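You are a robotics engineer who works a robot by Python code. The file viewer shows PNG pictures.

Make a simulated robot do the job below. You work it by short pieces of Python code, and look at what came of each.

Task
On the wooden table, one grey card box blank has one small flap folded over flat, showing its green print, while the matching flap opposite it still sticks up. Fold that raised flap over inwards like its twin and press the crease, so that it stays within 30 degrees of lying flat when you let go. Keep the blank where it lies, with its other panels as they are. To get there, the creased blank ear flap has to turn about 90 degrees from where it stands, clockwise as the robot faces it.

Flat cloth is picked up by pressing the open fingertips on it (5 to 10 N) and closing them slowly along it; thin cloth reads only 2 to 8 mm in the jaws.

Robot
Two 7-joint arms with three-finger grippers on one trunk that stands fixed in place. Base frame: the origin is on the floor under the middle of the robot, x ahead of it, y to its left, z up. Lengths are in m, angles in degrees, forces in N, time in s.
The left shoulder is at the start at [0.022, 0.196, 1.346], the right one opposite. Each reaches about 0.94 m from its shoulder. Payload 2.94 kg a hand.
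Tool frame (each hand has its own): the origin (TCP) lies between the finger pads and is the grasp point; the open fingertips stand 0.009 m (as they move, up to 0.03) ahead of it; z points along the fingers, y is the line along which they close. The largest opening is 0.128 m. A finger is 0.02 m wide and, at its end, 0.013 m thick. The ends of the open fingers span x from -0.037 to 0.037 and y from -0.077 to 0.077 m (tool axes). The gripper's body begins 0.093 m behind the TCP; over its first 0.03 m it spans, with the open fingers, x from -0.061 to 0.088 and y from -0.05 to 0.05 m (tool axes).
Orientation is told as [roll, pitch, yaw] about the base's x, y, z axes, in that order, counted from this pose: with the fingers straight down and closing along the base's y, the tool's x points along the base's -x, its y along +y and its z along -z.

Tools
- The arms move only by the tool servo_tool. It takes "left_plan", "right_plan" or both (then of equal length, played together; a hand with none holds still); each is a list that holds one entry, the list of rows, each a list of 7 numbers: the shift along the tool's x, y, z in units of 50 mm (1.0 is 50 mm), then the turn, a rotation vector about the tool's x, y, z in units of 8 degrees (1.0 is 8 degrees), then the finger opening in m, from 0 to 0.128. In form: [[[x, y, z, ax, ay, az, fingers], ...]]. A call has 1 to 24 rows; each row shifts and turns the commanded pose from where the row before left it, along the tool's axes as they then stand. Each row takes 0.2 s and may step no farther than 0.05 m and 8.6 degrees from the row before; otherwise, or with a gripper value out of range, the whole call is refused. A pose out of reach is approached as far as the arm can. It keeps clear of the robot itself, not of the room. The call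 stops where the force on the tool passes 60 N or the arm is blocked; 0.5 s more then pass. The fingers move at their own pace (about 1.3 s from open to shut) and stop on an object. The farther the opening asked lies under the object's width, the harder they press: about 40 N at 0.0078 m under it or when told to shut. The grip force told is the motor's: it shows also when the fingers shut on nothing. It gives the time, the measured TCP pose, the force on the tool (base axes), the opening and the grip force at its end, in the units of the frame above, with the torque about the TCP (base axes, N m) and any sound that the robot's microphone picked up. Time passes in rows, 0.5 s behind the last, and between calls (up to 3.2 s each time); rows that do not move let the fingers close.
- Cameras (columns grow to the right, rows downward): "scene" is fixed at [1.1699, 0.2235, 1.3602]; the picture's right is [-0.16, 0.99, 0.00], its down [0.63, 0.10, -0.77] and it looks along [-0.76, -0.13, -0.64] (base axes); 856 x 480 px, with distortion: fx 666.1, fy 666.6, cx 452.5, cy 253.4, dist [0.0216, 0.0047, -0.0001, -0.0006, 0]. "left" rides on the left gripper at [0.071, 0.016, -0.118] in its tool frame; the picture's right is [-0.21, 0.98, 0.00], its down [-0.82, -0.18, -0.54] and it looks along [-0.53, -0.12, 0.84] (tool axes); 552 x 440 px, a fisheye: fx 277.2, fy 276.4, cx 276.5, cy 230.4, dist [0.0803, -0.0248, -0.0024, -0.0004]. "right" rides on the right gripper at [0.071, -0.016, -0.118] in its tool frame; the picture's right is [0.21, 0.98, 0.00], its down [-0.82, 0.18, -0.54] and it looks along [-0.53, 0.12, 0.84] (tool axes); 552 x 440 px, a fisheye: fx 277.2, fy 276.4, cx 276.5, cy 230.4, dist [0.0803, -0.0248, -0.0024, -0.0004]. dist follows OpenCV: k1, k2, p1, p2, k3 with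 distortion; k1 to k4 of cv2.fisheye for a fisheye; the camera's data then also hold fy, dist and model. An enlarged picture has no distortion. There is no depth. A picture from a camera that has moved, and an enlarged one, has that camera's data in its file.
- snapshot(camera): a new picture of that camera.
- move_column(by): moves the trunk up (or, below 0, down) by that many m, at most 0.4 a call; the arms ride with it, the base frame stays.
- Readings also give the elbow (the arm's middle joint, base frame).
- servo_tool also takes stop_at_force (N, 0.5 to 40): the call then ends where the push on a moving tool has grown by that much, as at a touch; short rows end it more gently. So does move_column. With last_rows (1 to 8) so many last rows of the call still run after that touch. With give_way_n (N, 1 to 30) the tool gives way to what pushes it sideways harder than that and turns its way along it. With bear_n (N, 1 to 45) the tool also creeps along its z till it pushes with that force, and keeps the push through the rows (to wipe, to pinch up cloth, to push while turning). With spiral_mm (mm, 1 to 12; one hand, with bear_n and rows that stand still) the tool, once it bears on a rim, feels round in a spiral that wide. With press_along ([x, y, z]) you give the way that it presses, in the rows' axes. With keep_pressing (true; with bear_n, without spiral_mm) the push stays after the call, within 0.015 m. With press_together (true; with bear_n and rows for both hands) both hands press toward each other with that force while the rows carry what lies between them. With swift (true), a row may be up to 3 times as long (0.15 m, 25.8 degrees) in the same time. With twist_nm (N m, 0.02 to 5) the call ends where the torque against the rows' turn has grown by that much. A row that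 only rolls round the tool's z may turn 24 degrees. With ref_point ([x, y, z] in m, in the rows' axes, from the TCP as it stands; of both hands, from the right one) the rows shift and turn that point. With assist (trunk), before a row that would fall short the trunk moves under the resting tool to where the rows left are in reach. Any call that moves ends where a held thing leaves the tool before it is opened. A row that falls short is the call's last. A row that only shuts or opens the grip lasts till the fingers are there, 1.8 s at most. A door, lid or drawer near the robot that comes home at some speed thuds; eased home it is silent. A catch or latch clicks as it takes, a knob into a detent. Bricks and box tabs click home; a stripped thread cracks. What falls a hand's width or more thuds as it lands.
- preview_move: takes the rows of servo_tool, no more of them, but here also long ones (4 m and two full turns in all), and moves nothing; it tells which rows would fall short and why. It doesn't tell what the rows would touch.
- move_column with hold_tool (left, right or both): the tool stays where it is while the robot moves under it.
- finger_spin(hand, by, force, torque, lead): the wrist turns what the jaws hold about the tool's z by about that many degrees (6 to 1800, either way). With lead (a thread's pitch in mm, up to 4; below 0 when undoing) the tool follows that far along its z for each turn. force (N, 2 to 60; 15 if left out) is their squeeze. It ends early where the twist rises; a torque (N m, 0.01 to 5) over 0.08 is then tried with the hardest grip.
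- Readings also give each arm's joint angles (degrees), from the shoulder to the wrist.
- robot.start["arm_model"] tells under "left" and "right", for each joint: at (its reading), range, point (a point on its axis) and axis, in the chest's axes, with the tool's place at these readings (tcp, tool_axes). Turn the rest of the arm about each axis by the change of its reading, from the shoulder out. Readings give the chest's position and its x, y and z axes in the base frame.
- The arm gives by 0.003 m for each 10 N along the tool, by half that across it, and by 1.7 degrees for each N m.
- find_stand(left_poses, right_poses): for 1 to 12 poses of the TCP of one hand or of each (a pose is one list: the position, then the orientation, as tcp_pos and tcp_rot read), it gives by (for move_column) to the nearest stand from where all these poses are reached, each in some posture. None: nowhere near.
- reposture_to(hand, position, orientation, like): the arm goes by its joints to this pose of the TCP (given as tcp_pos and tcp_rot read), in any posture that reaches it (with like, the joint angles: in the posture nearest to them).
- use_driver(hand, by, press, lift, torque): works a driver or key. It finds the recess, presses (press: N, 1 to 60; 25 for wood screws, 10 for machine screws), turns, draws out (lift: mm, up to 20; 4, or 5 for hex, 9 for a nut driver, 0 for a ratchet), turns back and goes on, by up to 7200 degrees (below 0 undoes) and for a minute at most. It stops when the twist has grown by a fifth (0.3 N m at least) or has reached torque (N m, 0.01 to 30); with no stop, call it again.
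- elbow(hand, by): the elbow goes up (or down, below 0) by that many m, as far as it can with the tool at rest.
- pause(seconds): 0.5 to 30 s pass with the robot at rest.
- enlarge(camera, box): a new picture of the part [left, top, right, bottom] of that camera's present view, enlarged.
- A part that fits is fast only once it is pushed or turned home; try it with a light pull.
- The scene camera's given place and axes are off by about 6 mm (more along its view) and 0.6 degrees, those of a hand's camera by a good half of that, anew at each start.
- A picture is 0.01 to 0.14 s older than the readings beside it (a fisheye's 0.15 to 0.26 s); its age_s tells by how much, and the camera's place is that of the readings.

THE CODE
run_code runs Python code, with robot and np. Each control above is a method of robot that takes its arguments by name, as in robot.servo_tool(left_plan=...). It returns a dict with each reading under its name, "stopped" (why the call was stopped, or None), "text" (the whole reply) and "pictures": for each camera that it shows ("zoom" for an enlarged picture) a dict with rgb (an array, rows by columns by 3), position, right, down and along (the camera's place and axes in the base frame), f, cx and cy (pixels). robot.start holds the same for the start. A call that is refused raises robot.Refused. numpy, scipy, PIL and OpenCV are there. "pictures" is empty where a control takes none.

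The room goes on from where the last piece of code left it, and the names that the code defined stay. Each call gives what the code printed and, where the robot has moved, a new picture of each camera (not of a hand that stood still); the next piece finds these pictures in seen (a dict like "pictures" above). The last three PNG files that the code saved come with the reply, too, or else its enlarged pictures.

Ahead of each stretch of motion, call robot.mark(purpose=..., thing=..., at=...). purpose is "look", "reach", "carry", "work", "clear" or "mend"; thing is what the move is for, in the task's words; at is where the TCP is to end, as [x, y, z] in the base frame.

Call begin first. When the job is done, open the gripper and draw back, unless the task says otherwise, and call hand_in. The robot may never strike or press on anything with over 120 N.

Request:
begin()

```text
The code runs in /workdir/runs/start0.
t: 0.0
left_tcp_pos: [0.5663, 0.338, 1.0401]
left_tcp_rot: [0.1, 0.0, 0.0]
left_ft_force: [0.3, -0.7, -0.2]
left_wrist_torque: [0.02, -0.02, 0.0]
left_grip_width: 0.128
left_grasp_force: 0.1
left_joint angles: [56.6, 62.1, -43.0, 82.7, 76.0, -93.5, 27.3]
left_elbow: [0.2558, 0.4658, 1.265]
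right_tcp_pos: [0.4495, -0.1919, 0.9097]
right_tcp_rot: [0.0, 0.0, 0.0]
right_ft_force: [-0.2, 0.5, 0.4]
right_wrist_torque: [-0.05, 0.01, -0.02]
right_grip_width: 0.1279
right_grasp_force: 0.0
right_joint angles: [31.4, -20.2, 28.7, 105.1, -29.6, -115.0, -25.6]
right_elbow: [0.1561, -0.0702, 1.0281]
trunk travel left (down, up): [-0.547, 0.0]
chest position: [-0.0166, 0.0005, 1.3419]
chest axes: [[0.993, -0.0002, -0.1179], [0.0002, 1.0, 0.0], [0.1179, 0.0, 0.993]]
at 0 s; pictures: scene, right, left
```

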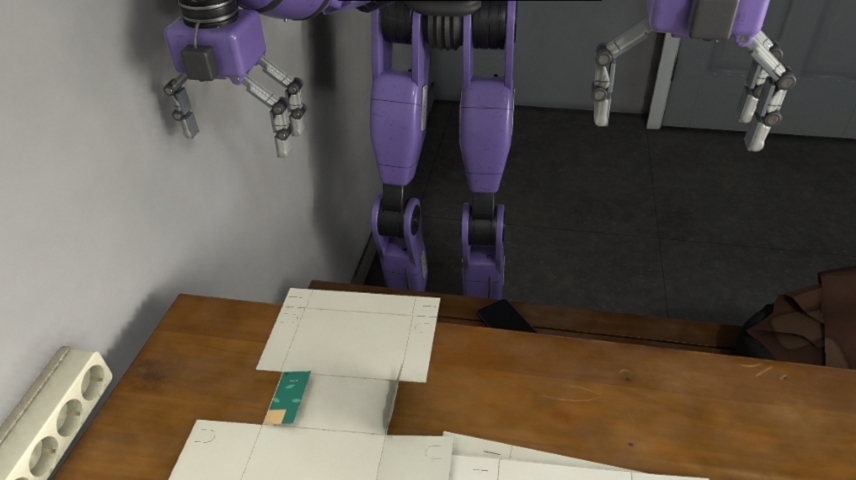

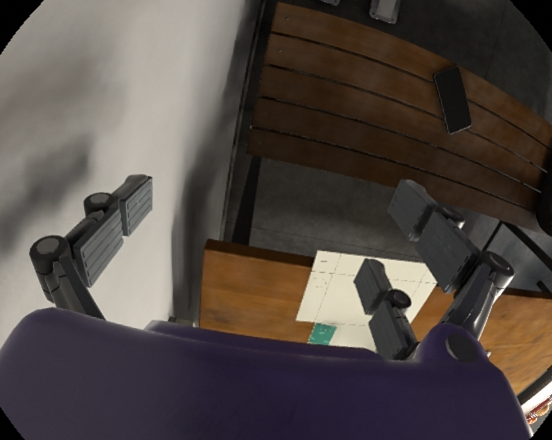

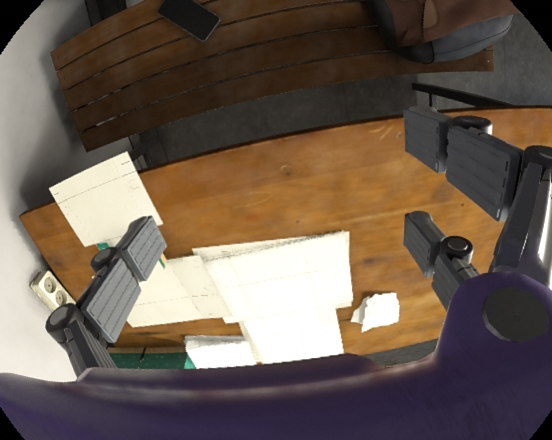

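```python
from PIL import Image
print(robot.start.keys())
for k,v in robot.start['pictures'].items():
    print(k,{a:(b if a!='rgb' else b.shape) for a,b in v.items()})
print(robot.start['arm_model'])
z1=robot.enlarge(camera='scene',box=[240,340,440,460])
z2=robot.enlarge(camera='scene',box=[150,260,530,480])
z3=robot.enlarge(camera='left',box=[40,140,260,340])
print(z1['text'])
print({a:(b if a!='rgb' else b.shape) for a,b in z1['pictures']['zoom'].items()})
```

```text
dict_keys(['stopped', 'text', 't', 'left_tcp_pos', 'left_tcp_rot', 'left_ft_force', 'left_wrist_torque', 'left_grip_width', 'left_grasp_force', 'left_joint angles', 'left_elbow', 'right_tcp_pos', 'right_tcp_rot', 'right_ft_force', 'right_wrist_torque', 'right_grip_width', 'right_grasp_force', 'right_joint angles', 'right_elbow', 'trunk travel left (down, up)', 'chest position', 'chest axes', 'pictures', 'arm_model'])
scene {'position': array([1.1699, 0.2235, 1.3602]), 'right': array([-0.1634,  0.9866,  0.    ]), 'down': array([ 0.6336,  0.1049, -0.7665]), 'along': array([-0.7562, -0.1253, -0.6422]), 'f': 666.1, 'cx': 452.5, 'cy': 253.4, 'fy': 666.6, 'dist': array([ 0.0216,  0.0047, -0.0001, -0.0006,  0.    ]), 'model': 'radial', 'age_s': 0.03, 'rgb': (480, 856, 3)}
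right {'position': array([ 0.3783, -0.2061,  1.0287]), 'right': array([-2.137e-01,  9.769e-01, -6.000e-04]), 'down': array([0.8213, 0.18  , 0.5413]), 'along': array([ 0.529 ,  0.1152, -0.8408]), 'f': 277.2, 'cx': 276.5, 'cy': 230.4, 'fy': 276.4, 'dist': array([ 0.0803, -0.0248, -0.0024, -0.0004]), 'model': 'fisheye', 'age_s': 0.184, 'rgb': (440, 552, 3)}
left {'position': array([0.4953, 0.3547, 1.1563]), 'right': array([ 2.151e-01,  9.766e-01, -1.000e-04]), 'down': array([ 0.8216, -0.1809,  0.5407]), 'along': array([ 0.5281, -0.1163, -0.8412]), 'f': 277.2, 'cx': 276.5, 'cy': 230.4, 'fy': 276.4, 'dist': array([ 0.0803, -0.0248, -0.0024, -0.0004]), 'model': 'fisheye', 'age_s': 0.229, 'rgb': (440, 552, 3)}
{'left': {'at': [56.61, 62.12, -42.97, 82.7, 75.98, -93.53, 27.34], 'range': [[-66.0, 170.0], [-23.0, 147.0], [-147.0, 147.0], [2.0, 144.0], [-164.0, 164.0], [-115.0, 115.0], [-172.0, 172.0]], 'point': [[0.02, 0.1256, 0.0], [0.038, 0.1957, 0.0093], [0.1026, 0.282, -0.0086], [0.2783, 0.4656, -0.0444], [0.3874, 0.4431, -0.0324], [0.5869, 0.3384, 0.0055], [0.5934, 0.3384, -0.0492]], 'axis': [[0.0, -0.9553, -0.2955], [0.5503, -0.2467, 0.7976], [-0.5911, -0.7899, 0.1634], [0.0563, -0.2426, -0.9685], [-0.8733, 0.4583, -0.1656], [-0.4559, -0.8884, -0.0541], [-0.1178, 0.0, 0.993]], 'slides': [False, False, False, False, False, False, False], 'tcp': [0.6149, 0.3384, -0.2309], 'tool_axes': [[-0.993, -0.0001, -0.1178], [-0.0001, 1.0, 0.0], [0.1178, 0.0, -0.993]]}, 'right': {'at': [31.39, -20.19, 28.67, 105.08, -29.64, -115.01, -25.55], 'range': [[-66.0, 170.0], [-23.0, 147.0], [-147.0, 147.0], [2.0, 144.0], [-164.0, 164.0], [-115.0, 115.0], [-172.0, 172.0]], 'point': [[0.02, -0.1256, 0.0], [0.0312, -0.1977, 0.003], [0.0764, -0.1562, -0.0873], [0.2101, -0.069, -0.2884], [0.3118, -0.102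, -0.2554], [0.4859, -0.1914, -0.1374], [0.4924, -0.1914, -0.192]], 'axis': [[0.0, -0.9553, 0.2955], [-0.8537, -0.1539, -0.4976], [0.4139, 0.3795, -0.8275], [-0.1322, -0.8743, -0.4671], [0.762, -0.391, 0.5162], [-0.4285, -0.9021, -0.0509], [0.1179, 0.0, -0.993]], 'slides': [False, False, False, False, False, False, False], 'tcp': [0.514, -0.1914, -0.3738], 'tool_axes': [[-0.993, 0.0001, -0.1179], [0.0001, 1.0, 0.0001], [0.1179, 0.0, -0.993]]}}
4.00 times; it has an f, cx and cy of its own
{'position': array([1.1699, 0.2235, 1.3602]), 'right': array([-0.1634,  0.9866,  0.    ]), 'down': array([ 0.6336,  0.1049, -0.7665]), 'along': array([-0.7562, -0.1253, -0.6422]), 'f': 2666.5, 'cx': 876.7, 'cy': -345.6, 'age_s': 0.018, 'rgb': (479, 856, 3)}
at 5 s; pictures: 002_zoom.png, 003_zoom.png, 004_zoom.png
```

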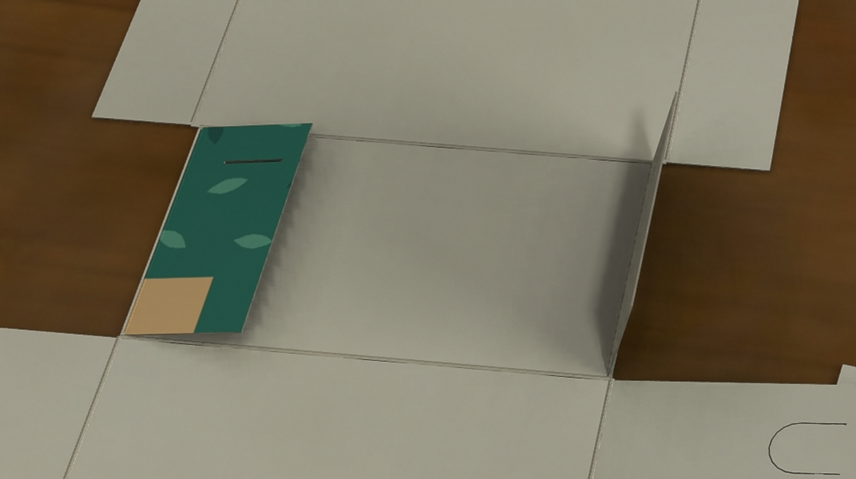

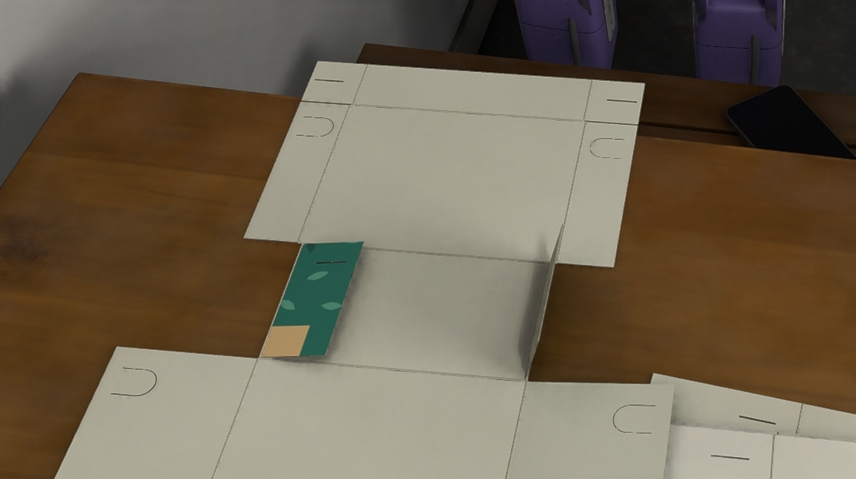

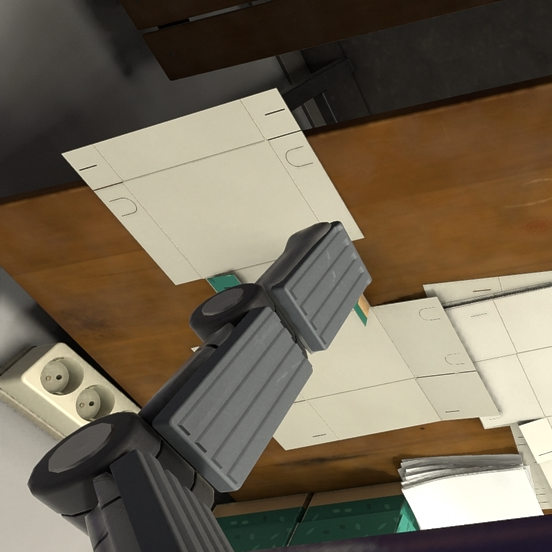

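```python
z4=robot.enlarge(camera='right',box=[270,230,450,370])
z5=robot.enlarge(camera='scene',box=[340,350,460,450])
z6=robot.enlarge(camera='left',box=[130,220,230,320])
for z in (z2,z3,z4,z5,z6): print({a:(b if a!='rgb' else b.shape) for a,b in z['pictures']['zoom'].items()})
```

```text
{'position': array([1.1699, 0.2235, 1.3602]), 'right': array([-0.1634,  0.9866,  0.    ]), 'down': array([ 0.6336,  0.1049, -0.7665]), 'along': array([-0.7562, -0.1253, -0.6422]), 'f': 1455.4, 'cx': 671.9, 'cy': -14.4, 'age_s': 0.04, 'rgb': (479, 856, 3)}
{'position': array([0.4952, 0.3548, 1.1563]), 'right': array([ 2.149e-01,  9.766e-01, -1.000e-04]), 'down': array([ 0.8216, -0.1807,  0.5406]), 'along': array([ 0.5281, -0.1162, -0.8412]), 'f': 511.4, 'cx': 582.1, 'cy': 249.7, 'age_s': 0.231, 'rgb': (552, 552, 3)}
{'position': array([ 0.3783, -0.2061,  1.0287]), 'right': array([-2.139e-01,  9.768e-01, -6.000e-04]), 'down': array([0.8213, 0.1802, 0.5413]), 'along': array([ 0.5289,  0.1153, -0.8408]), 'f': 702.0, 'cx': 17.3, 'cy': 60.8, 'age_s': 0.166, 'rgb': (552, 552, 3)}
{'position': array([1.1699, 0.2235, 1.3602]), 'right': array([-0.1634,  0.9866,  0.    ]), 'down': array([ 0.6336,  0.1049, -0.7665]), 'along': array([-0.7562, -0.1253, -0.6422]), 'f': 3201.6, 'cx': 680.0, 'cy': -463.5, 'age_s': 0.043, 'rgb': (479, 856, 3)}
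{'position': array([0.4952, 0.3548, 1.1563]), 'right': array([ 2.149e-01,  9.766e-01, -1.000e-04]), 'down': array([ 0.8216, -0.1807,  0.5406]), 'along': array([ 0.5281, -0.1162, -0.8412]), 'f': 1315.8, 'cx': 774.0, 'cy': 65.0, 'age_s': 0.234, 'rgb': (552, 552, 3)}
at 9 s; pictures: 005_zoom.png, 006_zoom.png, 007_zoom.png
```

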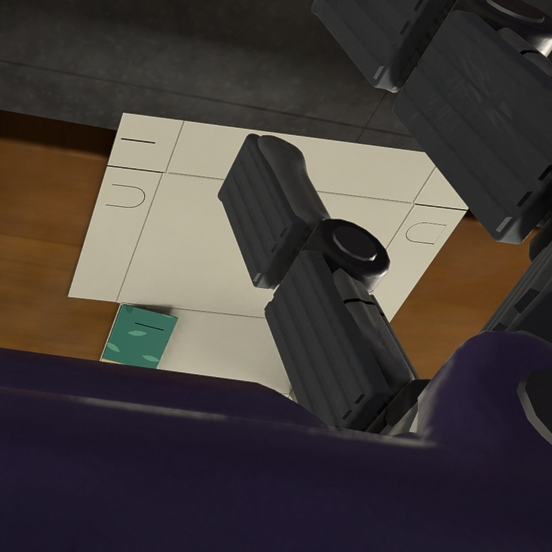

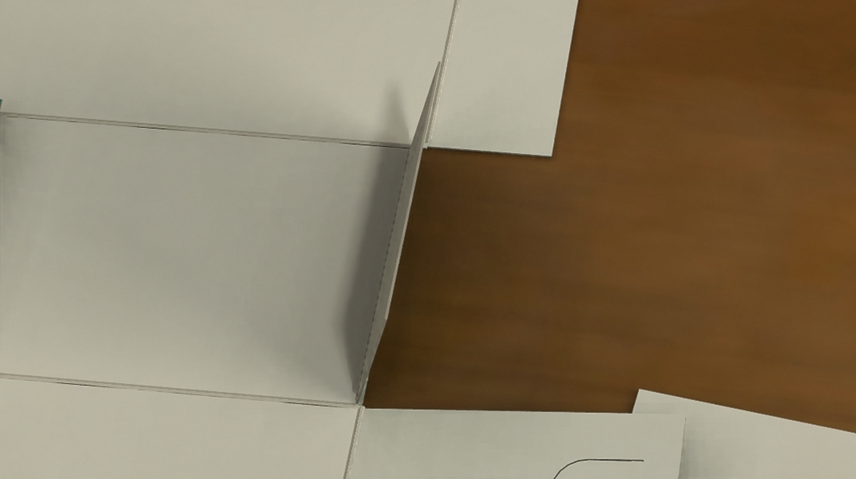

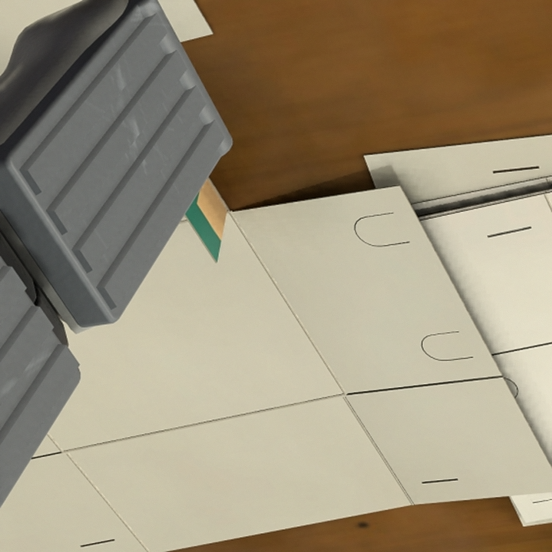

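```python
def ray(p,u,v):
    if 'pictures' in p: p=p['pictures']['zoom']
    d=p['along']+p['right']*(u-p['cx'])/p['f']+p['down']*(v-p['cy'])/p['f']
    return p['position'],d/np.linalg.norm(d)
def tri(*rs):
    A=np.zeros((3,3));b=np.zeros(3)
    for o,d in rs:
        M=np.eye(3)-np.outer(d,d);A+=M;b+=M@o
    x=np.linalg.solve(A,b)
    return x.round(4),[round(float(np.linalg.norm(np.cross(x-o,d))),4) for o,d in rs]
def onz(r,z):
    o,d=r; return (o+d*(z-o[2])/d[2]).round(4)
print('A',tri(ray(z2,318,61),ray(z3,62,153),ray(z4,123,113)))
print('A sr',tri(ray(z2,318,61),ray(z4,123,113)))
print('A sl',tri(ray(z2,318,61),ray(z3,62,153)))
print('A lr',tri(ray(z4,123,113),ray(z3,62,153)))
print('B',tri(ray(z2,244,237),ray(z3,175,285),ray(z4,68,296)))
print('B lr',tri(ray(z3,175,285),ray(z4,68,296)))
print('C',tri(ray(z2,645,83),ray(z3,275,88)))
print('D',tri(ray(z2,614,267),ray(z3,364,238),ray(z6,213,35)))
print('E',tri(ray(z2,637,124),ray(z3,302,131),ray(z4,467,210)))
print('hinge far',tri(ray(z5,362,406),ray(z6,231,211)))
print('tip far',tri(ray(z5,387,319),ray(z6,218,263)))
print('corner',tri(ray(z5,686,415),ray(z6,399,186)))
print('other corner',tri(ray(z5,639,390),ray(z6,364,155)))
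print('green tip near',tri(ray(z1,312,123),ray(z4,177,316)))
print('green hinge near',tri(ray(z1,199,127),ray(z4,120,304)))
```

```text
A (array([ 0.5636, -0.1045,  0.7536]), [0.008, 0.0026, 0.0092])
A sr (array([ 0.5658, -0.104 ,  0.7539]), [0.0085, 0.0085])
A sl (array([ 0.5613, -0.098 ,  0.7558]), [0.0026, 0.0026])
A lr (array([ 0.5656, -0.1101,  0.7519]), [0.0048, 0.0048])
B (array([ 0.7023, -0.0968,  0.7539]), [0.0089, 0.0015, 0.0079])
B lr (array([ 0.7054, -0.1029,  0.7524]), [0.0022, 0.0022])
C (array([0.5506, 0.1029, 0.7576]), [0.0021, 0.0021])
D (array([0.6902, 0.1103, 0.7583]), [0.0035, 0.0018, 0.0017])
E (array([0.5891, 0.0996, 0.7525]), [0.0083, 0.0022, 0.0096])
hinge far (array([0.766 , 0.0828, 0.7577]), [0.0028, 0.0028])
tip far (array([0.7654, 0.0903, 0.7903]), [0.0029, 0.0029])
corner (array([0.7627, 0.155 , 0.7662]), [0.0027, 0.0027])
other corner (array([0.752 , 0.1428, 0.7574]), [0.0025, 0.0025])
green tip near (array([ 0.7012, -0.029 ,  0.7583]), [0.0089, 0.0089])
green hinge near (array([ 0.7033, -0.0635,  0.7533]), [0.0087, 0.0087])
at 9 s; pictures: none, as the robot has not moved
```

```python
Z=0.755
for n,(z,u,v) in dict(hinge_near=(z5,424,148),hinge_far=(z5,362,406),ghn=(z1,196,126),ghf=(z1,120,336),A=(z2,318,61),B=(z2,244,237),C=(z2,645,83),D=(z2,614,267),crease_top=(z2,590,80),crease_bot=(z2,507,478)).items():
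    print('scene',n,onz(ray(z,u,v),Z))
for n,(z,u,v) in dict(A=(z3,62,153),B=(z3,175,285),C=(z3,275,88),D=(z6,213,35),hinge_far=(z6,231,211),x2=(z6,344,394),x3=(z6,413,504),x4=(z6,62,452),corner=(z6,399,186),farL=(z3,286,449),farR=(z3,499,416)).items():
    print('left',n,onz(ray(z,u,v),Z))
for n,(z,u,v) in dict(A=(z4,123,113),B=(z4,68,296),ghn=(z4,119,303),E=(z4,467,210)).items():
    print('right',n,onz(ray(z,u,v),Z))
for zz in (0.785,0.788,0.79,0.792):
    print(zz,onz(ray(z5,387,319),zz),onz(ray(z5,439,62),zz),onz(ray(z6,218,263),zz))
for zz in (0.757,0.76,0.762,0.765):
    print(zz,onz(ray(z1,312,123),zz),onz(ray(z1,242,332),zz))
z7=robot.enlarge(camera='scene',box=[570,0,830,170])
z8=robot.enlarge(camera='scene',box=[130,0,350,170])
z9=robot.enlarge(camera='scene',box=[100,400,720,480])
```

```text
scene hinge_near [0.6925 0.0822 0.755 ]
scene hinge_far [0.7657 0.0849 0.755 ]
scene ghn [ 0.7011 -0.0555  0.755 ]
scene ghf [ 0.7743 -0.0498  0.755 ]
scene A [ 0.5632 -0.0958  0.755 ]
scene B [ 0.7021 -0.0869  0.755 ]
scene C [0.5496 0.1044 0.755 ]
scene D [0.6897 0.113  0.755 ]
scene crease_top [0.5525 0.0713 0.755 ]
scene crease_bot [0.8186 0.0882 0.755 ]
left A [ 0.5608 -0.1026  0.755 ]
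left B [ 0.7018 -0.0976  0.755 ]
left C [0.5504 0.0988 0.755 ]
left D [0.6916 0.1063 0.755 ]
left hinge_far [0.7678 0.0778 0.755 ]
left x2 [0.8722 0.0817 0.755 ]
left x3 [0.9466 0.0849 0.755 ]
left x4 [ 0.8796 -0.0557  0.755 ]
left corner [0.7702 0.1463 0.755 ]
left farL [ 0.956  -0.1239  0.755 ]
left farR [0.9538 0.1536 0.755 ]
right A [ 0.569  -0.1118  0.755 ]
right B [ 0.7056 -0.1039  0.755 ]
right ghn [ 0.7052 -0.0726  0.755 ]
right E [0.5918 0.0877 0.755 ]
0.785 [0.7633 0.0918 0.785 ] [0.6906 0.0869 0.785 ] [0.7693 0.0831 0.785 ]
0.788 [0.7654 0.0925 0.788 ] [0.6931 0.0876 0.788 ] [0.7671 0.0853 0.788 ]
0.79 [0.7668 0.0929 0.79  ] [0.6948 0.0881 0.79  ] [0.7656 0.0867 0.79  ]
0.792 [0.7682 0.0934 0.792 ] [0.6965 0.0886 0.792 ] [0.7641 0.0882 0.792 ]
0.757 [ 0.6961 -0.0217  0.757 ] [ 0.769  -0.0168  0.757 ]
0.76 [ 0.6984 -0.0205  0.76  ] [ 0.771  -0.0156  0.76  ]
0.762 [ 0.7    -0.0197  0.762 ] [ 0.7723 -0.0148  0.762 ]
0.765 [ 0.7024 -0.0184  0.765 ] [ 0.7743 -0.0136  0.765 ]
at 12 s; pictures: 008_zoom.png, 009_zoom.png, 010_zoom.png
```

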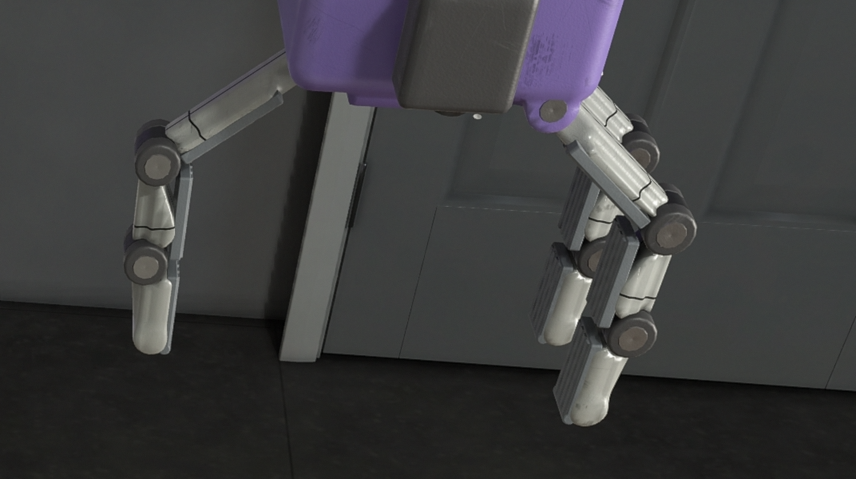

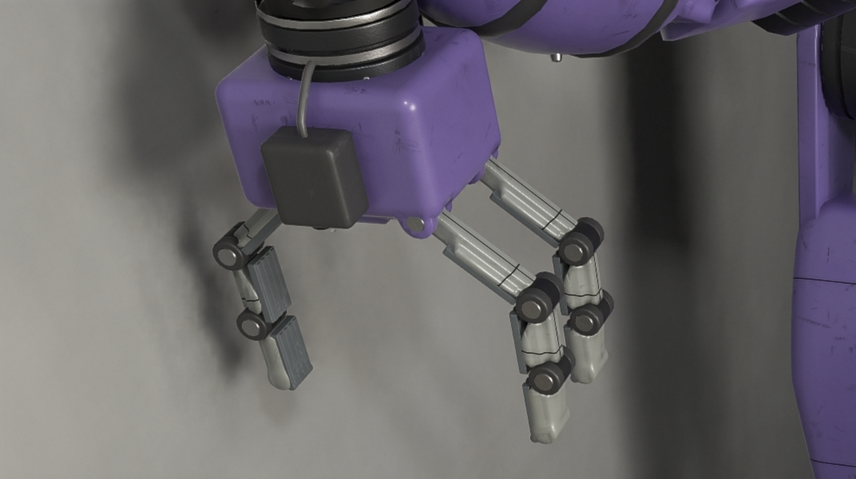

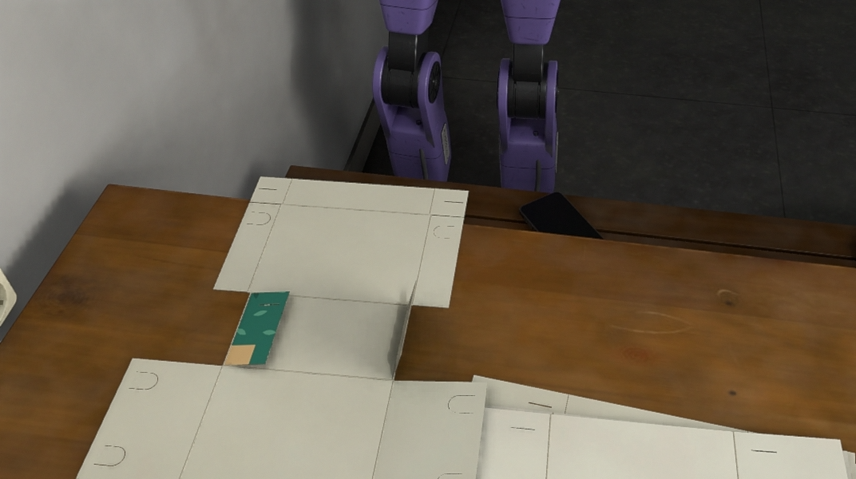

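```python
import cv2
from scipy.spatial.transform import Rotation as Ro
def rayp(p,u,v):
    if 'model' not in p: return ray(p,u,v)
    K=np.array([[p['f'],0,p['cx']],[0,p['fy'],p['cy']],[0,0,1]])
    pt=np.array([[[u,v]]],float)
    n=(cv2.fisheye.undistortPoints(pt,K,p['dist']) if p['model']=='fisheye' else cv2.undistortPoints(pt,K,p['dist']))[0,0]
    d=p['along']+p['right']*n[0]+p['down']*n[1]
    return p['position'],d/np.linalg.norm(d)
S=robot.start['pictures']
print('table corner',onz(rayp(S['scene'],180,294),Z),onz(rayp(S['right'],205,249),Z))
print('table edge',onz(rayp(S['scene'],54,479),Z),onz(rayp(S['scene'],440,322),Z),onz(rayp(S['scene'],850,370),Z))
print('wall floor',onz(rayp(S['scene'],375,250),0),onz(rayp(S['scene'],362,283),0),onz(rayp(S['right'],270,10),0),onz(rayp(S['right'],228,235),0))
print('strip',onz(rayp(S['scene'],112,380),Z+0.03),onz(rayp(S['scene'],62,346),Z+0.05))
L=[[0.73,0.125,0.81,-15,0,3],[0.73,0.07,0.785,-15,0,3]]
R=[[0.64,-0.05,0.785,20,0,3]]
print(robot.find_stand(left_poses=L,right_poses=R))
for p in (-10,-20,-30):
    L=[[0.73+0.03*np.sin(np.radians(p)),0.125,0.81,-15,p,3],[0.73+0.03*np.sin(np.radians(p)),0.07,0.785,-15,p,3]]
    print(p,robot.find_stand(left_poses=L,right_poses=R)['text'])
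```

```text
table corner [ 0.5976 -0.2341  0.755 ] [ 0.5968 -0.2501  0.755 ]
table edge [ 0.8685 -0.23    0.755 ] [0.5925 0.1119 0.755 ] [0.5898 0.596  0.755 ]
wall floor [-0.4079 -0.2891  0.    ] [-0.25   -0.2886  0.    ] [ 0.1834 -0.2713  0.    ] [ 1.0963 -0.273   0.    ]
strip [ 0.765  -0.2196  0.785 ] [ 0.7437 -0.2843  0.805 ]
{'stopped': None, 'text': 'by: -0.3', 'by': -0.3, 'pictures': {}}
-10 by: -0.3
-20 by: -0.3
-30 by: -0.3
at 12 s; pictures: scene
```

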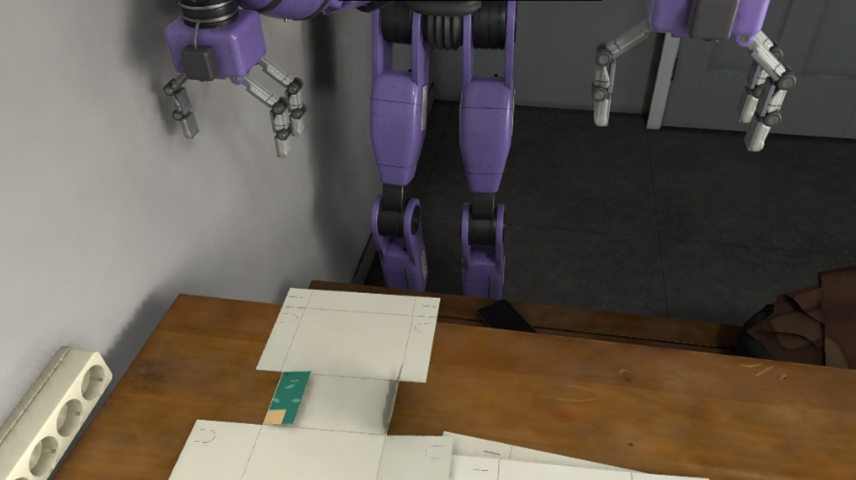

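```python
for p in (0,-10,-20,-30,-40):
    L=[[0.73+0.03*np.sin(np.radians(p)),0.125,0.81,-15,p,3],[0.73+0.03*np.sin(np.radians(p)),0.07,0.785,-15,p,3]]
    R=[[0.64+0.03*np.sin(np.radians(p)),-0.05,0.785,15,p,3]]
    print(p,'L',robot.find_stand(left_poses=L)['text'],'R',robot.find_stand(right_poses=R)['text'])
R0=np.diag([-1.,1,-1])
def rot(rpy): return Ro.from_euler('xyz',rpy,degrees=True).as_matrix()@R0
print(rot([-15,0,0])[:,2],rot([0,-20,0])[:,2])
def rows_to(p0,Ra,p1,Rb,g,n=None,step=0.03,ang=6,g0=None):
    p0=np.array(p0,float);p1=np.array(p1,float)
    rv=Ro.from_matrix(Ra.T@Rb).as_rotvec()
    if n is None: n=int(max(1,np.ceil(np.linalg.norm(p1-p0)/step),np.ceil(np.degrees(np.linalg.norm(rv))/ang)))
    out=[];Rc=Ra.copy()
    for i in range(n):
        d=Rc.T@(p1-p0)/n
        out.append([*(d/0.05),*(np.degrees(rv)/n/8),g])
        Rc=Rc@Ro.from_rotvec(rv/n).as_matrix()
    return [[float(a) for a in r] for r in out]
s=robot.start
r=robot.preview_move(right_plan=[rows_to(s['right_tcp_pos'],rot(s['right_tcp_rot']),[0.62,-0.05,0.79],rot([15,-30,3]),0)])
print(r)
r=robot.preview_move(left_plan=[rows_to(s['left_tcp_pos'],rot(s['left_tcp_rot']),[0.73,0.07,0.785],rot([-15,0,3]),0)])
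print(r)
```

```text
0 L by: -0.3 R by: -0.2
-10 L by: -0.3 R by: -0.2
-20 L by: -0.2 R by: -0.1
-30 L by: -0.2 R by: -0.1
-40 L by: -0.1 R by: -0.1
[ 0.         -0.25881905 -0.96592583] [ 0.34202014  0.         -0.93969262]
{'stopped': None, 'text': 'every row is in reach', 'every row is in reach': '', 'pictures': {}}
{'stopped': None, 'text': 'left hand would fall short: row 10, 11, 12, 13, 14 (row 10: the arm is stretched; short by 0.003 m and 0.0 degrees; the last pose is in reach with the trunk moved by -0.15 m; with assist the robot looks for a place from which the rows are in reach)', 'left hand would fall short': 'row 10, 11, 12, 13, 14 (row 10: the arm is stretched; short by 0.003 m and 0.0 degrees; the last pose is in reach with the trunk moved by -0.15 m; with assist the robot looks for a place from which the rows are in reach)', 'pictures': {}}
at 12 s; pictures: scene
```

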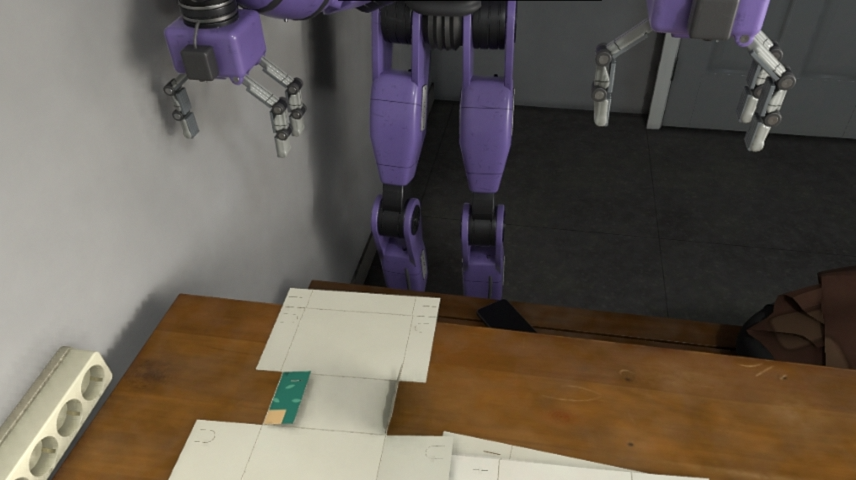

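```python
print('bench corner',tri(rayp(S['scene'],312,280),rayp(S['right'],277,3),rayp(S['left'],51,53)))
print('bench corner2',tri(rayp(S['right'],248,152),rayp(S['left'],86,151)))
print('phone',tri(rayp(S['scene'],505,301),rayp(S['right'],459,66)), tri(rayp(S['right'],452,99),rayp(S['left'],190,15)))
za=robot.enlarge(camera='scene',box=[280,0,620,320])
zb=robot.enlarge(camera='right',box=[260,0,500,160])
def onx(r,x):
    o,d=r; return (o+d*(x-o[0])/d[0]).round(3)
for x in (-0.05,0,0.05,0.1,0.15):
    print(x,'hip',onx(rayp(S['scene'],400,25),x),onx(rayp(S['scene'],490,25),x),'knee',onx(rayp(S['scene'],396,215),x),onx(rayp(S['scene'],483,225),x))
```

```text
bench corner (array([ 0.2429, -0.2232,  0.4564]), [0.009, 0.0143, 0.0058])
bench corner2 (array([ 0.5527, -0.2274,  0.4546]), [0.0056, 0.0056])
phone (array([0.2464, 0.1662, 0.4612]), [0.0092, 0.0092]) (array([0.3174, 0.1854, 0.4375]), [0.0067, 0.0067])
-0.05 hip [-0.05  -0.08   0.877] [-0.05   0.092  0.888] knee [-0.05  -0.113  0.423] [-0.05   0.093  0.42 ]
0 hip [ 0.    -0.067  0.897] [0.    0.098 0.907] knee [ 0.    -0.099  0.462] [0.    0.098 0.458]
0.05 hip [ 0.05  -0.055  0.916] [0.05  0.103 0.926] knee [ 0.05  -0.086  0.5  ] [0.05  0.104 0.497]
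0.1 hip [ 0.1   -0.042  0.936] [0.1   0.108 0.946] knee [ 0.1   -0.072  0.539] [0.1   0.109 0.535]
0.15 hip [ 0.15  -0.03   0.956] [0.15  0.114 0.965] knee [ 0.15  -0.058  0.577] [0.15  0.114 0.574]
at 12 s; pictures: 029_zoom.png, 030_zoom.png
```

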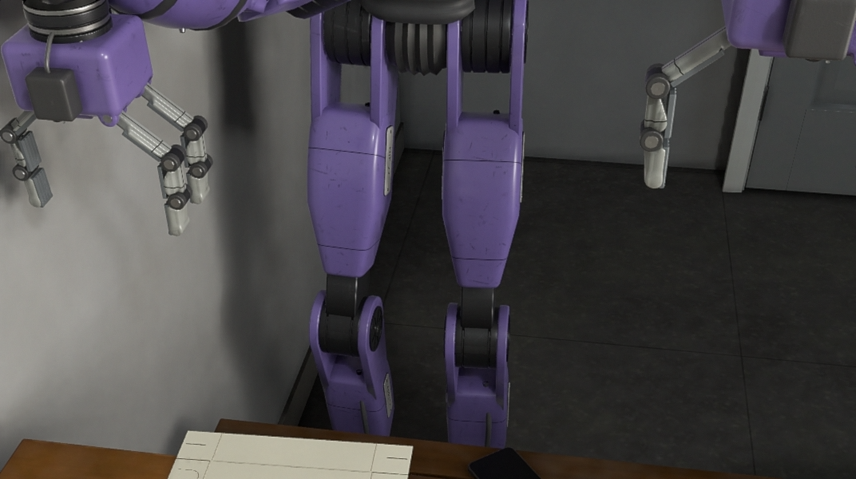

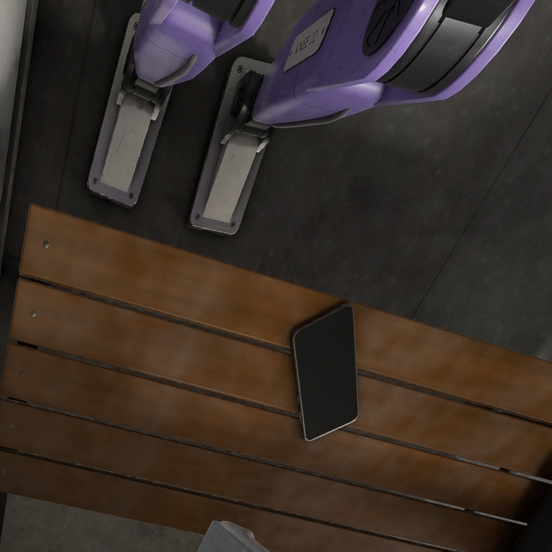

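```python
AM=robot.start['arm_model']
def fk(side,q,st):
    m=AM[side];R=np.eye(3);t=np.zeros(3);pts=[];axs=[]
    for i in range(7):
        p=R@np.array(m['point'][i])+t;a=R@np.array(m['axis'][i]);a/=np.linalg.norm(a)
        pts.append(p);axs.append(a)
        Q=Ro.from_rotvec(a*np.radians(q[i]-m['at'][i])).as_matrix()
        R=Q@R;t=Q@(t-p)+p
    C=np.array(st['chest axes']).T;c=np.array(st['chest position'])
    return C@(R@np.array(m['tcp'])+t)+c, C@R@np.array(m['tool_axes']).T,[C@p+c for p in pts],[C@a for a in axs]
def sim(side,st,p1,R1,n=8):
    q=np.array(st[side+'_joint angles'],float);p0,Ra,_,_=fk(side,q,st)
    rv=Ro.from_matrix(R1@Ra.T).as_rotvec()
    for k in range(1,n*10+1):
        s_=k/(n*10);pt=p0+(np.array(p1)-p0)*s_;Rt=Ro.from_rotvec(rv*s_).as_matrix()@Ra
        for _ in range(3):
            p,R,P,A=fk(side,q,st)
            J=np.array([np.r_[np.cross(A[i],p-P[i]),A[i]] for i in range(7)]).T
            e=np.r_[pt-p,Ro.from_matrix(Rt@R.T).as_rotvec()]
            q+=np.degrees(J.T@np.linalg.solve(J@J.T+1e-5*np.eye(6),e))
        if k%10==0: print(p.round(3),q.round(0),'elbow',P[3].round(3))
print(fk('right',s['right_joint angles'],s)[0])
sim('right',s,[0.645,-0.048,0.91],rot([0,0,3]))
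print(robot.preview_move(right_plan=[rows_to(s['right_tcp_pos'],rot(s['right_tcp_rot']),[0.645,-0.048,0.91],rot([0,0,3]),0)])['text'])
```

```text
[ 0.44979297 -0.19094236  0.91019098]
[ 0.474 -0.173  0.91 ] [  35.  -20.   29.  100.  -30. -113.  -23.] elbow [ 0.173 -0.065  1.039]
[ 0.499 -0.155  0.91 ] [  38.  -20.   29.   95.  -30. -112.  -20.] elbow [ 0.189 -0.063  1.049]
[ 0.523 -0.137  0.91 ] [  41.  -19.   29.   89.  -30. -110.  -17.] elbow [ 0.206 -0.062  1.06 ]
[ 0.547 -0.119  0.91 ] [  45.  -19.   30.   82.  -30. -108.  -14.] elbow [ 0.224 -0.062  1.072]
[ 0.572 -0.102  0.91 ] [  49.  -18.   31.   75.  -29. -105.  -11.] elbow [ 0.242 -0.063  1.087]
[ 0.596 -0.084  0.91 ] [  54.  -16.   32.   67.  -28. -102.   -8.] elbow [ 0.262 -0.065  1.104]
[ 0.621 -0.066  0.91 ] [ 59. -14.  33.  58. -27. -99.  -5.] elbow [ 0.284 -0.069  1.125]
[ 0.645 -0.048  0.91 ] [ 64. -12.  34.  46. -26. -94.  -1.] elbow [ 0.309 -0.076  1.153]
every row is in reach
at 12 s; pictures: scene
```

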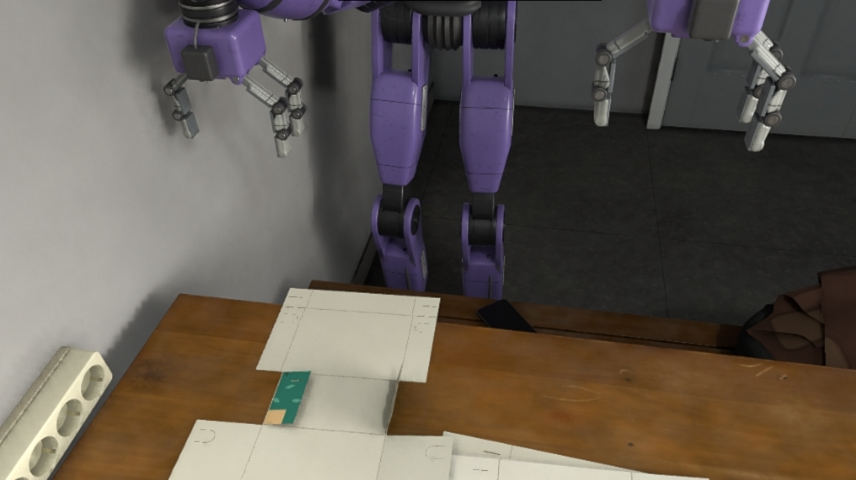

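```python
def show(r):
    print(r['text'])
robot.mark(purpose='reach',thing='grey card box blank',at=[0.645,-0.048,0.96])
n=9
rp=rows_to(s['right_tcp_pos'],rot(s['right_tcp_rot']),[0.645,-0.048,0.96],rot([0,0,3]),0,n=n)
lp=rows_to(s['left_tcp_pos'],rot(s['left_tcp_rot']),[0.67,0.18,1.01],rot([-15,0,3]),0,n=n)
pv=robot.preview_move(left_plan=[lp],right_plan=[rp]);print(pv['text'])
if 'every row' in pv['text']:
    r=robot.servo_tool(left_plan=[lp],right_plan=[rp]);show(r)
```

```text
every row is in reach
t: 14.3
left_tcp_pos: [0.6717, 0.1825, 1.0085]
left_tcp_rot: [-15.1, 0.2, 3.1]
left_ft_force: [0.3, 0.1, -0.4]
left_wrist_torque: [-0.02, -0.03, -0.02]
left_grip_width: 0.0
left_grasp_force: 0.1
left_joint angles: [67.8, 37.9, -42.4, 51.8, 76.6, -86.8, 22.7]
left_elbow: [0.3452, 0.3311, 1.2371]
right_tcp_pos: [0.6429, -0.0451, 0.9607]
right_tcp_rot: [-0.1, 0.3, 2.8]
right_ft_force: [0.2, 0.5, -0.1]
right_wrist_torque: [-0.02, -0.03, 0.02]
right_grip_width: 0.0002
right_grasp_force: 0.1
right_joint angles: [65.0, -11.9, 30.0, 53.0, -24.1, -102.3, -0.4]
right_elbow: [0.3094, -0.0709, 1.1577]
left joints allow a turn about the tool's z of: [190.0, -150.0]
right joints allow a turn about the tool's z of: [160.0, -190.0]
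trunk travel left (down, up): [-0.547, 0.0]
chest position: [-0.0164, 0.0005, 1.3419]
chest axes: [[0.993, 0.0, -0.1183], [0.0, 1.0, 0.0], [0.1183, 0.0, 0.993]]
at 14 s; pictures: scene, right, left
```

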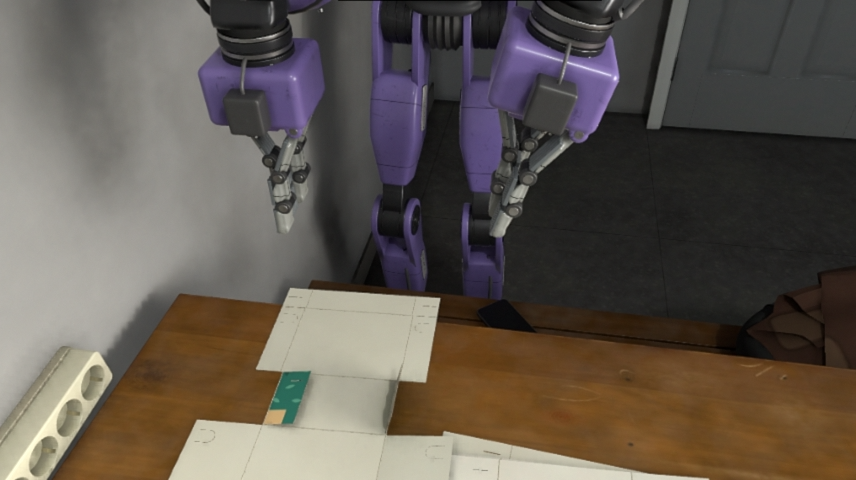

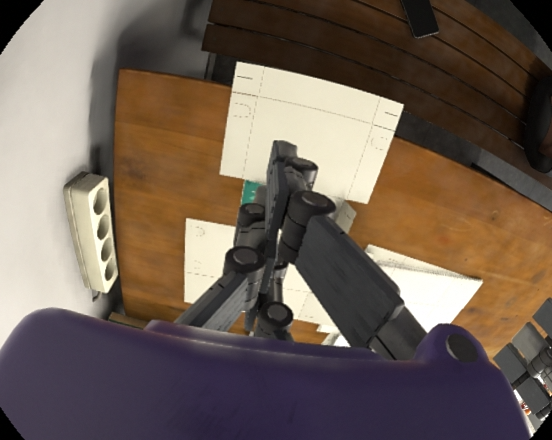

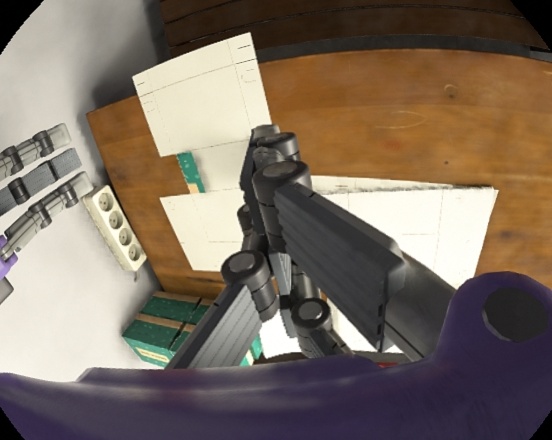

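```python
s1=r;P1=dict(seen)
a1=robot.enlarge(camera='scene',box=[460,130,580,250])
a2=robot.enlarge(camera='right',box=[200,40,420,260])
a3=robot.enlarge(camera='left',box=[110,20,310,220])
for z in (a1,a2,a3): print({a:(b if a!='rgb' else b.shape) for a,b in z['pictures']['zoom'].items()})
```

```text
{'position': array([1.1699, 0.2235, 1.3602]), 'right': array([-0.1634,  0.9866,  0.    ]), 'down': array([ 0.6336,  0.1049, -0.7665]), 'along': array([-0.7562, -0.1253, -0.6422]), 'f': 2662.8, 'cx': 158.2, 'cy': 492.4, 'age_s': 0.022, 'rgb': (479, 856, 3)}
{'position': array([ 0.5722, -0.0646,  1.0794]), 'right': array([-2.621e-01,  9.651e-01,  2.000e-04]), 'down': array([0.8117, 0.2203, 0.541 ]), 'along': array([ 0.522 ,  0.1419, -0.8411]), 'f': 561.1, 'cx': 183.8, 'cy': 486.9, 'age_s': 0.169, 'rgb': (552, 552, 3)}
{'position': array([0.5994, 0.2235, 1.1194]), 'right': array([ 0.1644,  0.9525, -0.2562]), 'down': array([0.8223, 0.0111, 0.5689]), 'along': array([ 0.5446, -0.3041, -0.7815]), 'f': 550.6, 'cx': 462.1, 'cy': 572.7, 'age_s': 0.239, 'rgb': (552, 552, 3)}
at 17 s; pictures: 036_zoom.png, 037_zoom.png, 038_zoom.png
```

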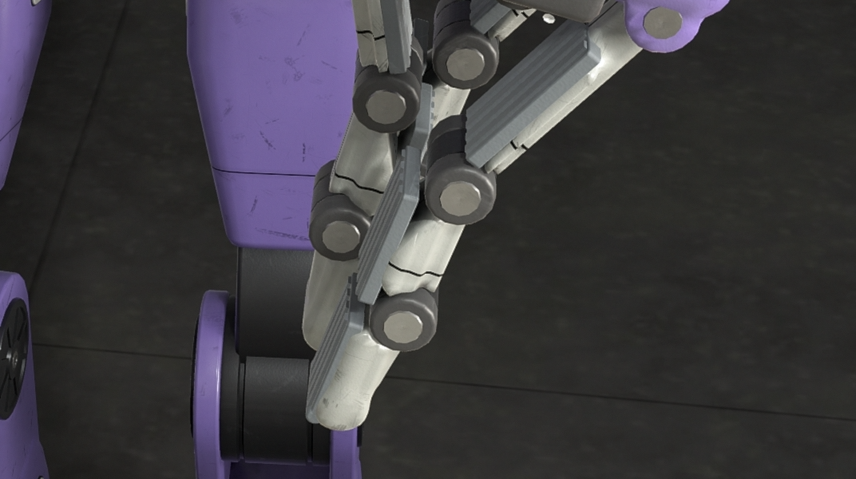

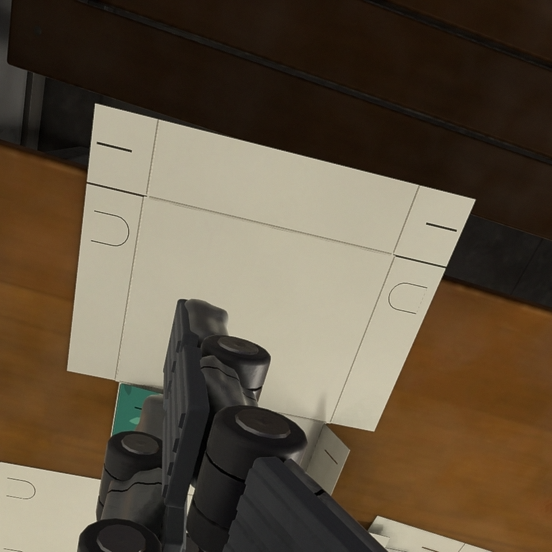

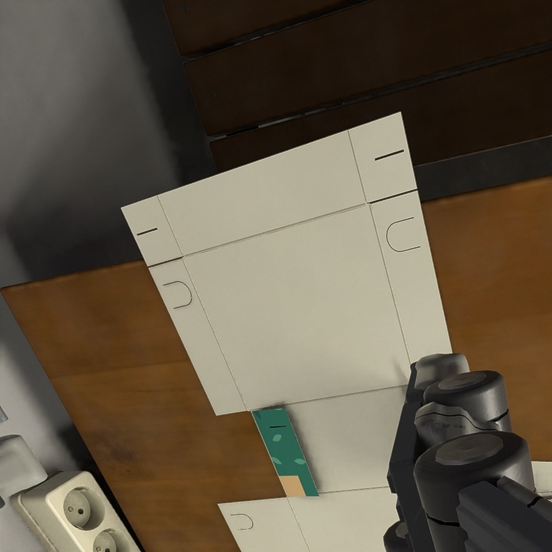

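```python
a4=robot.enlarge(camera='left',box=[0,100,120,240])
a5=robot.enlarge(camera='scene',box=[230,130,350,250])
for z in (a4,a5): print({a:(b if a!='rgb' else b.shape) for a,b in z['pictures']['zoom'].items()})
```

```text
{'position': array([0.5994, 0.2235, 1.1194]), 'right': array([ 0.1644,  0.9525, -0.2562]), 'down': array([0.8223, 0.0111, 0.5689]), 'along': array([ 0.5447, -0.3041, -0.7815]), 'f': 583.3, 'cx': 911.4, 'cy': 477.1, 'age_s': 0.225, 'rgb': (552, 552, 3)}
{'position': array([1.1699, 0.2235, 1.3602]), 'right': array([-0.1634,  0.9866,  0.    ]), 'down': array([ 0.6336,  0.1049, -0.7665]), 'along': array([-0.7562, -0.1253, -0.6422]), 'f': 2664.6, 'cx': 1076.1, 'cy': 492.4, 'age_s': 0.041, 'rgb': (479, 856, 3)}
at 19 s; pictures: 039_zoom.png, 040_zoom.png
```

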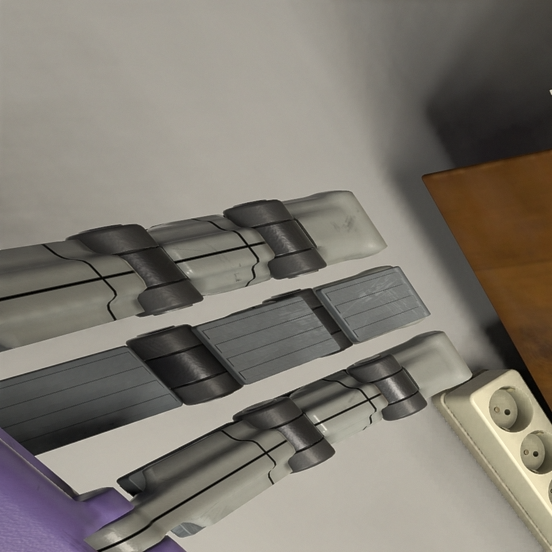

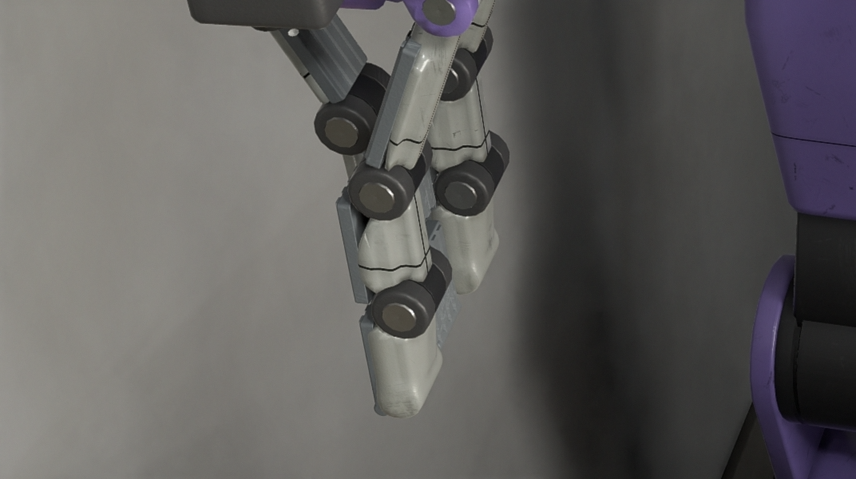

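```python
print('A',tri(ray(a2,95,103),ray(a3,121,207)),tri(ray(a2,95,103),ray(z4,123,113)),tri(ray(a3,121,207),ray(z3,62,153)))
print('B',tri(ray(a2,67,371),ray(a3,217,415)),tri(ray(a2,67,371),ray(z4,68,296)))
print('C',tri(ray(a2,476,199),ray(a3,401,112)))
print('X',tri(ray(a2,394,254),ray(a3,367,204)))
print('ghn',tri(ray(a2,118,382),ray(a3,250,410)))
for zz in (0.752,0.755):
    print('hinge near',onz(ray(a2,328,423),zz),'D',onz(ray(a2,374,431),zz),'X',onz(ray(a2,394,254),zz),onz(ray(a3,367,204),zz),onz(ray(a3,409,361),zz))
print('tip near',onz(ray(a2,350,449),0.787),tri(ray(a2,350,449),ray(z5,439,62)))
# fingertips in tool frame
def tool(st,side,p): return rot(st[side+'_tcp_rot']).T@(np.array(p)-np.array(st[side+'_tcp_pos']))
def tool_plane(st,side,r,ax,val):
    o=tool(st,side,r[0]);d=rot(st[side+'_tcp_rot']).T@r[1]
    return (o+d*(val-o[ax])/d[ax]).round(4)
print('thumb tip',tool_plane(s1,'right',ray(a4,399,266),1,0),tool_plane(s1,'right',ray(a4,430,314),1,0))
print('own cam',tool_plane(s1,'right',ray(a2,180,299),0,0.037),tool_plane(s1,'right',ray(a2,225,310),0,0.035),tool_plane(s1,'left',ray(a3,412,361),0,0.037))
print('scene',tool_plane(s1,'right',ray(a5,378,414),0,-0.037),tool_plane(s1,'left',ray(a1,310,422),0,-0.037))
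```

```text
A (array([ 0.568 , -0.1071,  0.7536]), [0.0065, 0.0065]) (array([ 0.5745, -0.109 ,  0.747 ]), [0.0001, 0.0001]) (array([ 0.5615, -0.109 ,  0.7499]), [0.0004, 0.0004])
B (array([ 0.7069, -0.0993,  0.7553]), [0.004, 0.004]) (array([ 0.7147, -0.101 ,  0.7474]), [0.0, 0.0])
C (array([0.5566, 0.0953, 0.7452]), [0.0064, 0.0064])
X (array([0.5936, 0.0644, 0.7477]), [0.0057, 0.0057])
ghn (array([ 0.7061, -0.0682,  0.7539]), [0.0043, 0.0043])
hinge near [0.7036 0.0677 0.752 ] D [0.7011 0.099  0.752 ] X [0.5989 0.062  0.752 ] [0.5881 0.0671 0.752 ] [0.6795 0.0728 0.752 ]
hinge near [0.7024 0.0665 0.755 ] D [0.6999 0.0975 0.755 ] X [0.5987 0.0608 0.755 ] [0.5882 0.0684 0.755 ] [0.6788 0.074  0.755 ]
tip near [0.702 0.073 0.787] (array([0.6983, 0.0807, 0.7877]), [0.0085, 0.0085])
thumb tip [0.0192 0.     0.0209] [-0.0006  0.      0.0204]
own cam [ 0.037  -0.0093  0.0199] [0.035  0.0029 0.0268] [ 0.037  -0.0091  0.0607]
scene [-0.037   0.0076  0.0155] [-0.037   0.0006  0.0151]
at 19 s; pictures: none, as the robot has not moved
```

```python
robot.mark(purpose='reach',thing='grey card box blank',at=[0.643,-0.045,0.84])
r=robot.move_column(by=-0.12);show(r);s2=r
```

```text
t: 20.9
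left_tcp_pos: [0.67, 0.1802, 0.8922]
left_tcp_rot: [-14.9, -0.1, 3.2]
left_ft_force: [0.2, 0.2, -0.5]
left_wrist_torque: [-0.03, 0.02, 0.0]
left_grip_width: 0.0
left_grasp_force: 0.1
left_joint angles: [70.7, 44.3, -21.4, 78.1, 65.6, -99.4, 33.1]
left_elbow: [0.3628, 0.37, 1.04]
right_tcp_pos: [0.6454, -0.048, 0.8413]
right_tcp_rot: [-0.2, 0.1, 2.8]
right_ft_force: [0.3, -0.7, -0.4]
right_wrist_torque: [0.0, -0.02, 0.0]
right_grip_width: 0.0002
right_grasp_force: 0.0
right_joint angles: [71.6, -8.6, 18.8, 76.9, -18.0, -115.4, 0.4]
right_elbow: [0.3298, -0.0745, 0.9632]
trunk travel left (down, up): [-0.427, 0.12]
chest position: [0.0498, 0.0002, 1.2183]
chest axes: [[0.8937, 0.0001, -0.4487], [0.0, 1.0, 0.0002], [0.4487, -0.0002, 0.8937]]
at 21 s; pictures: scene, right, left
```

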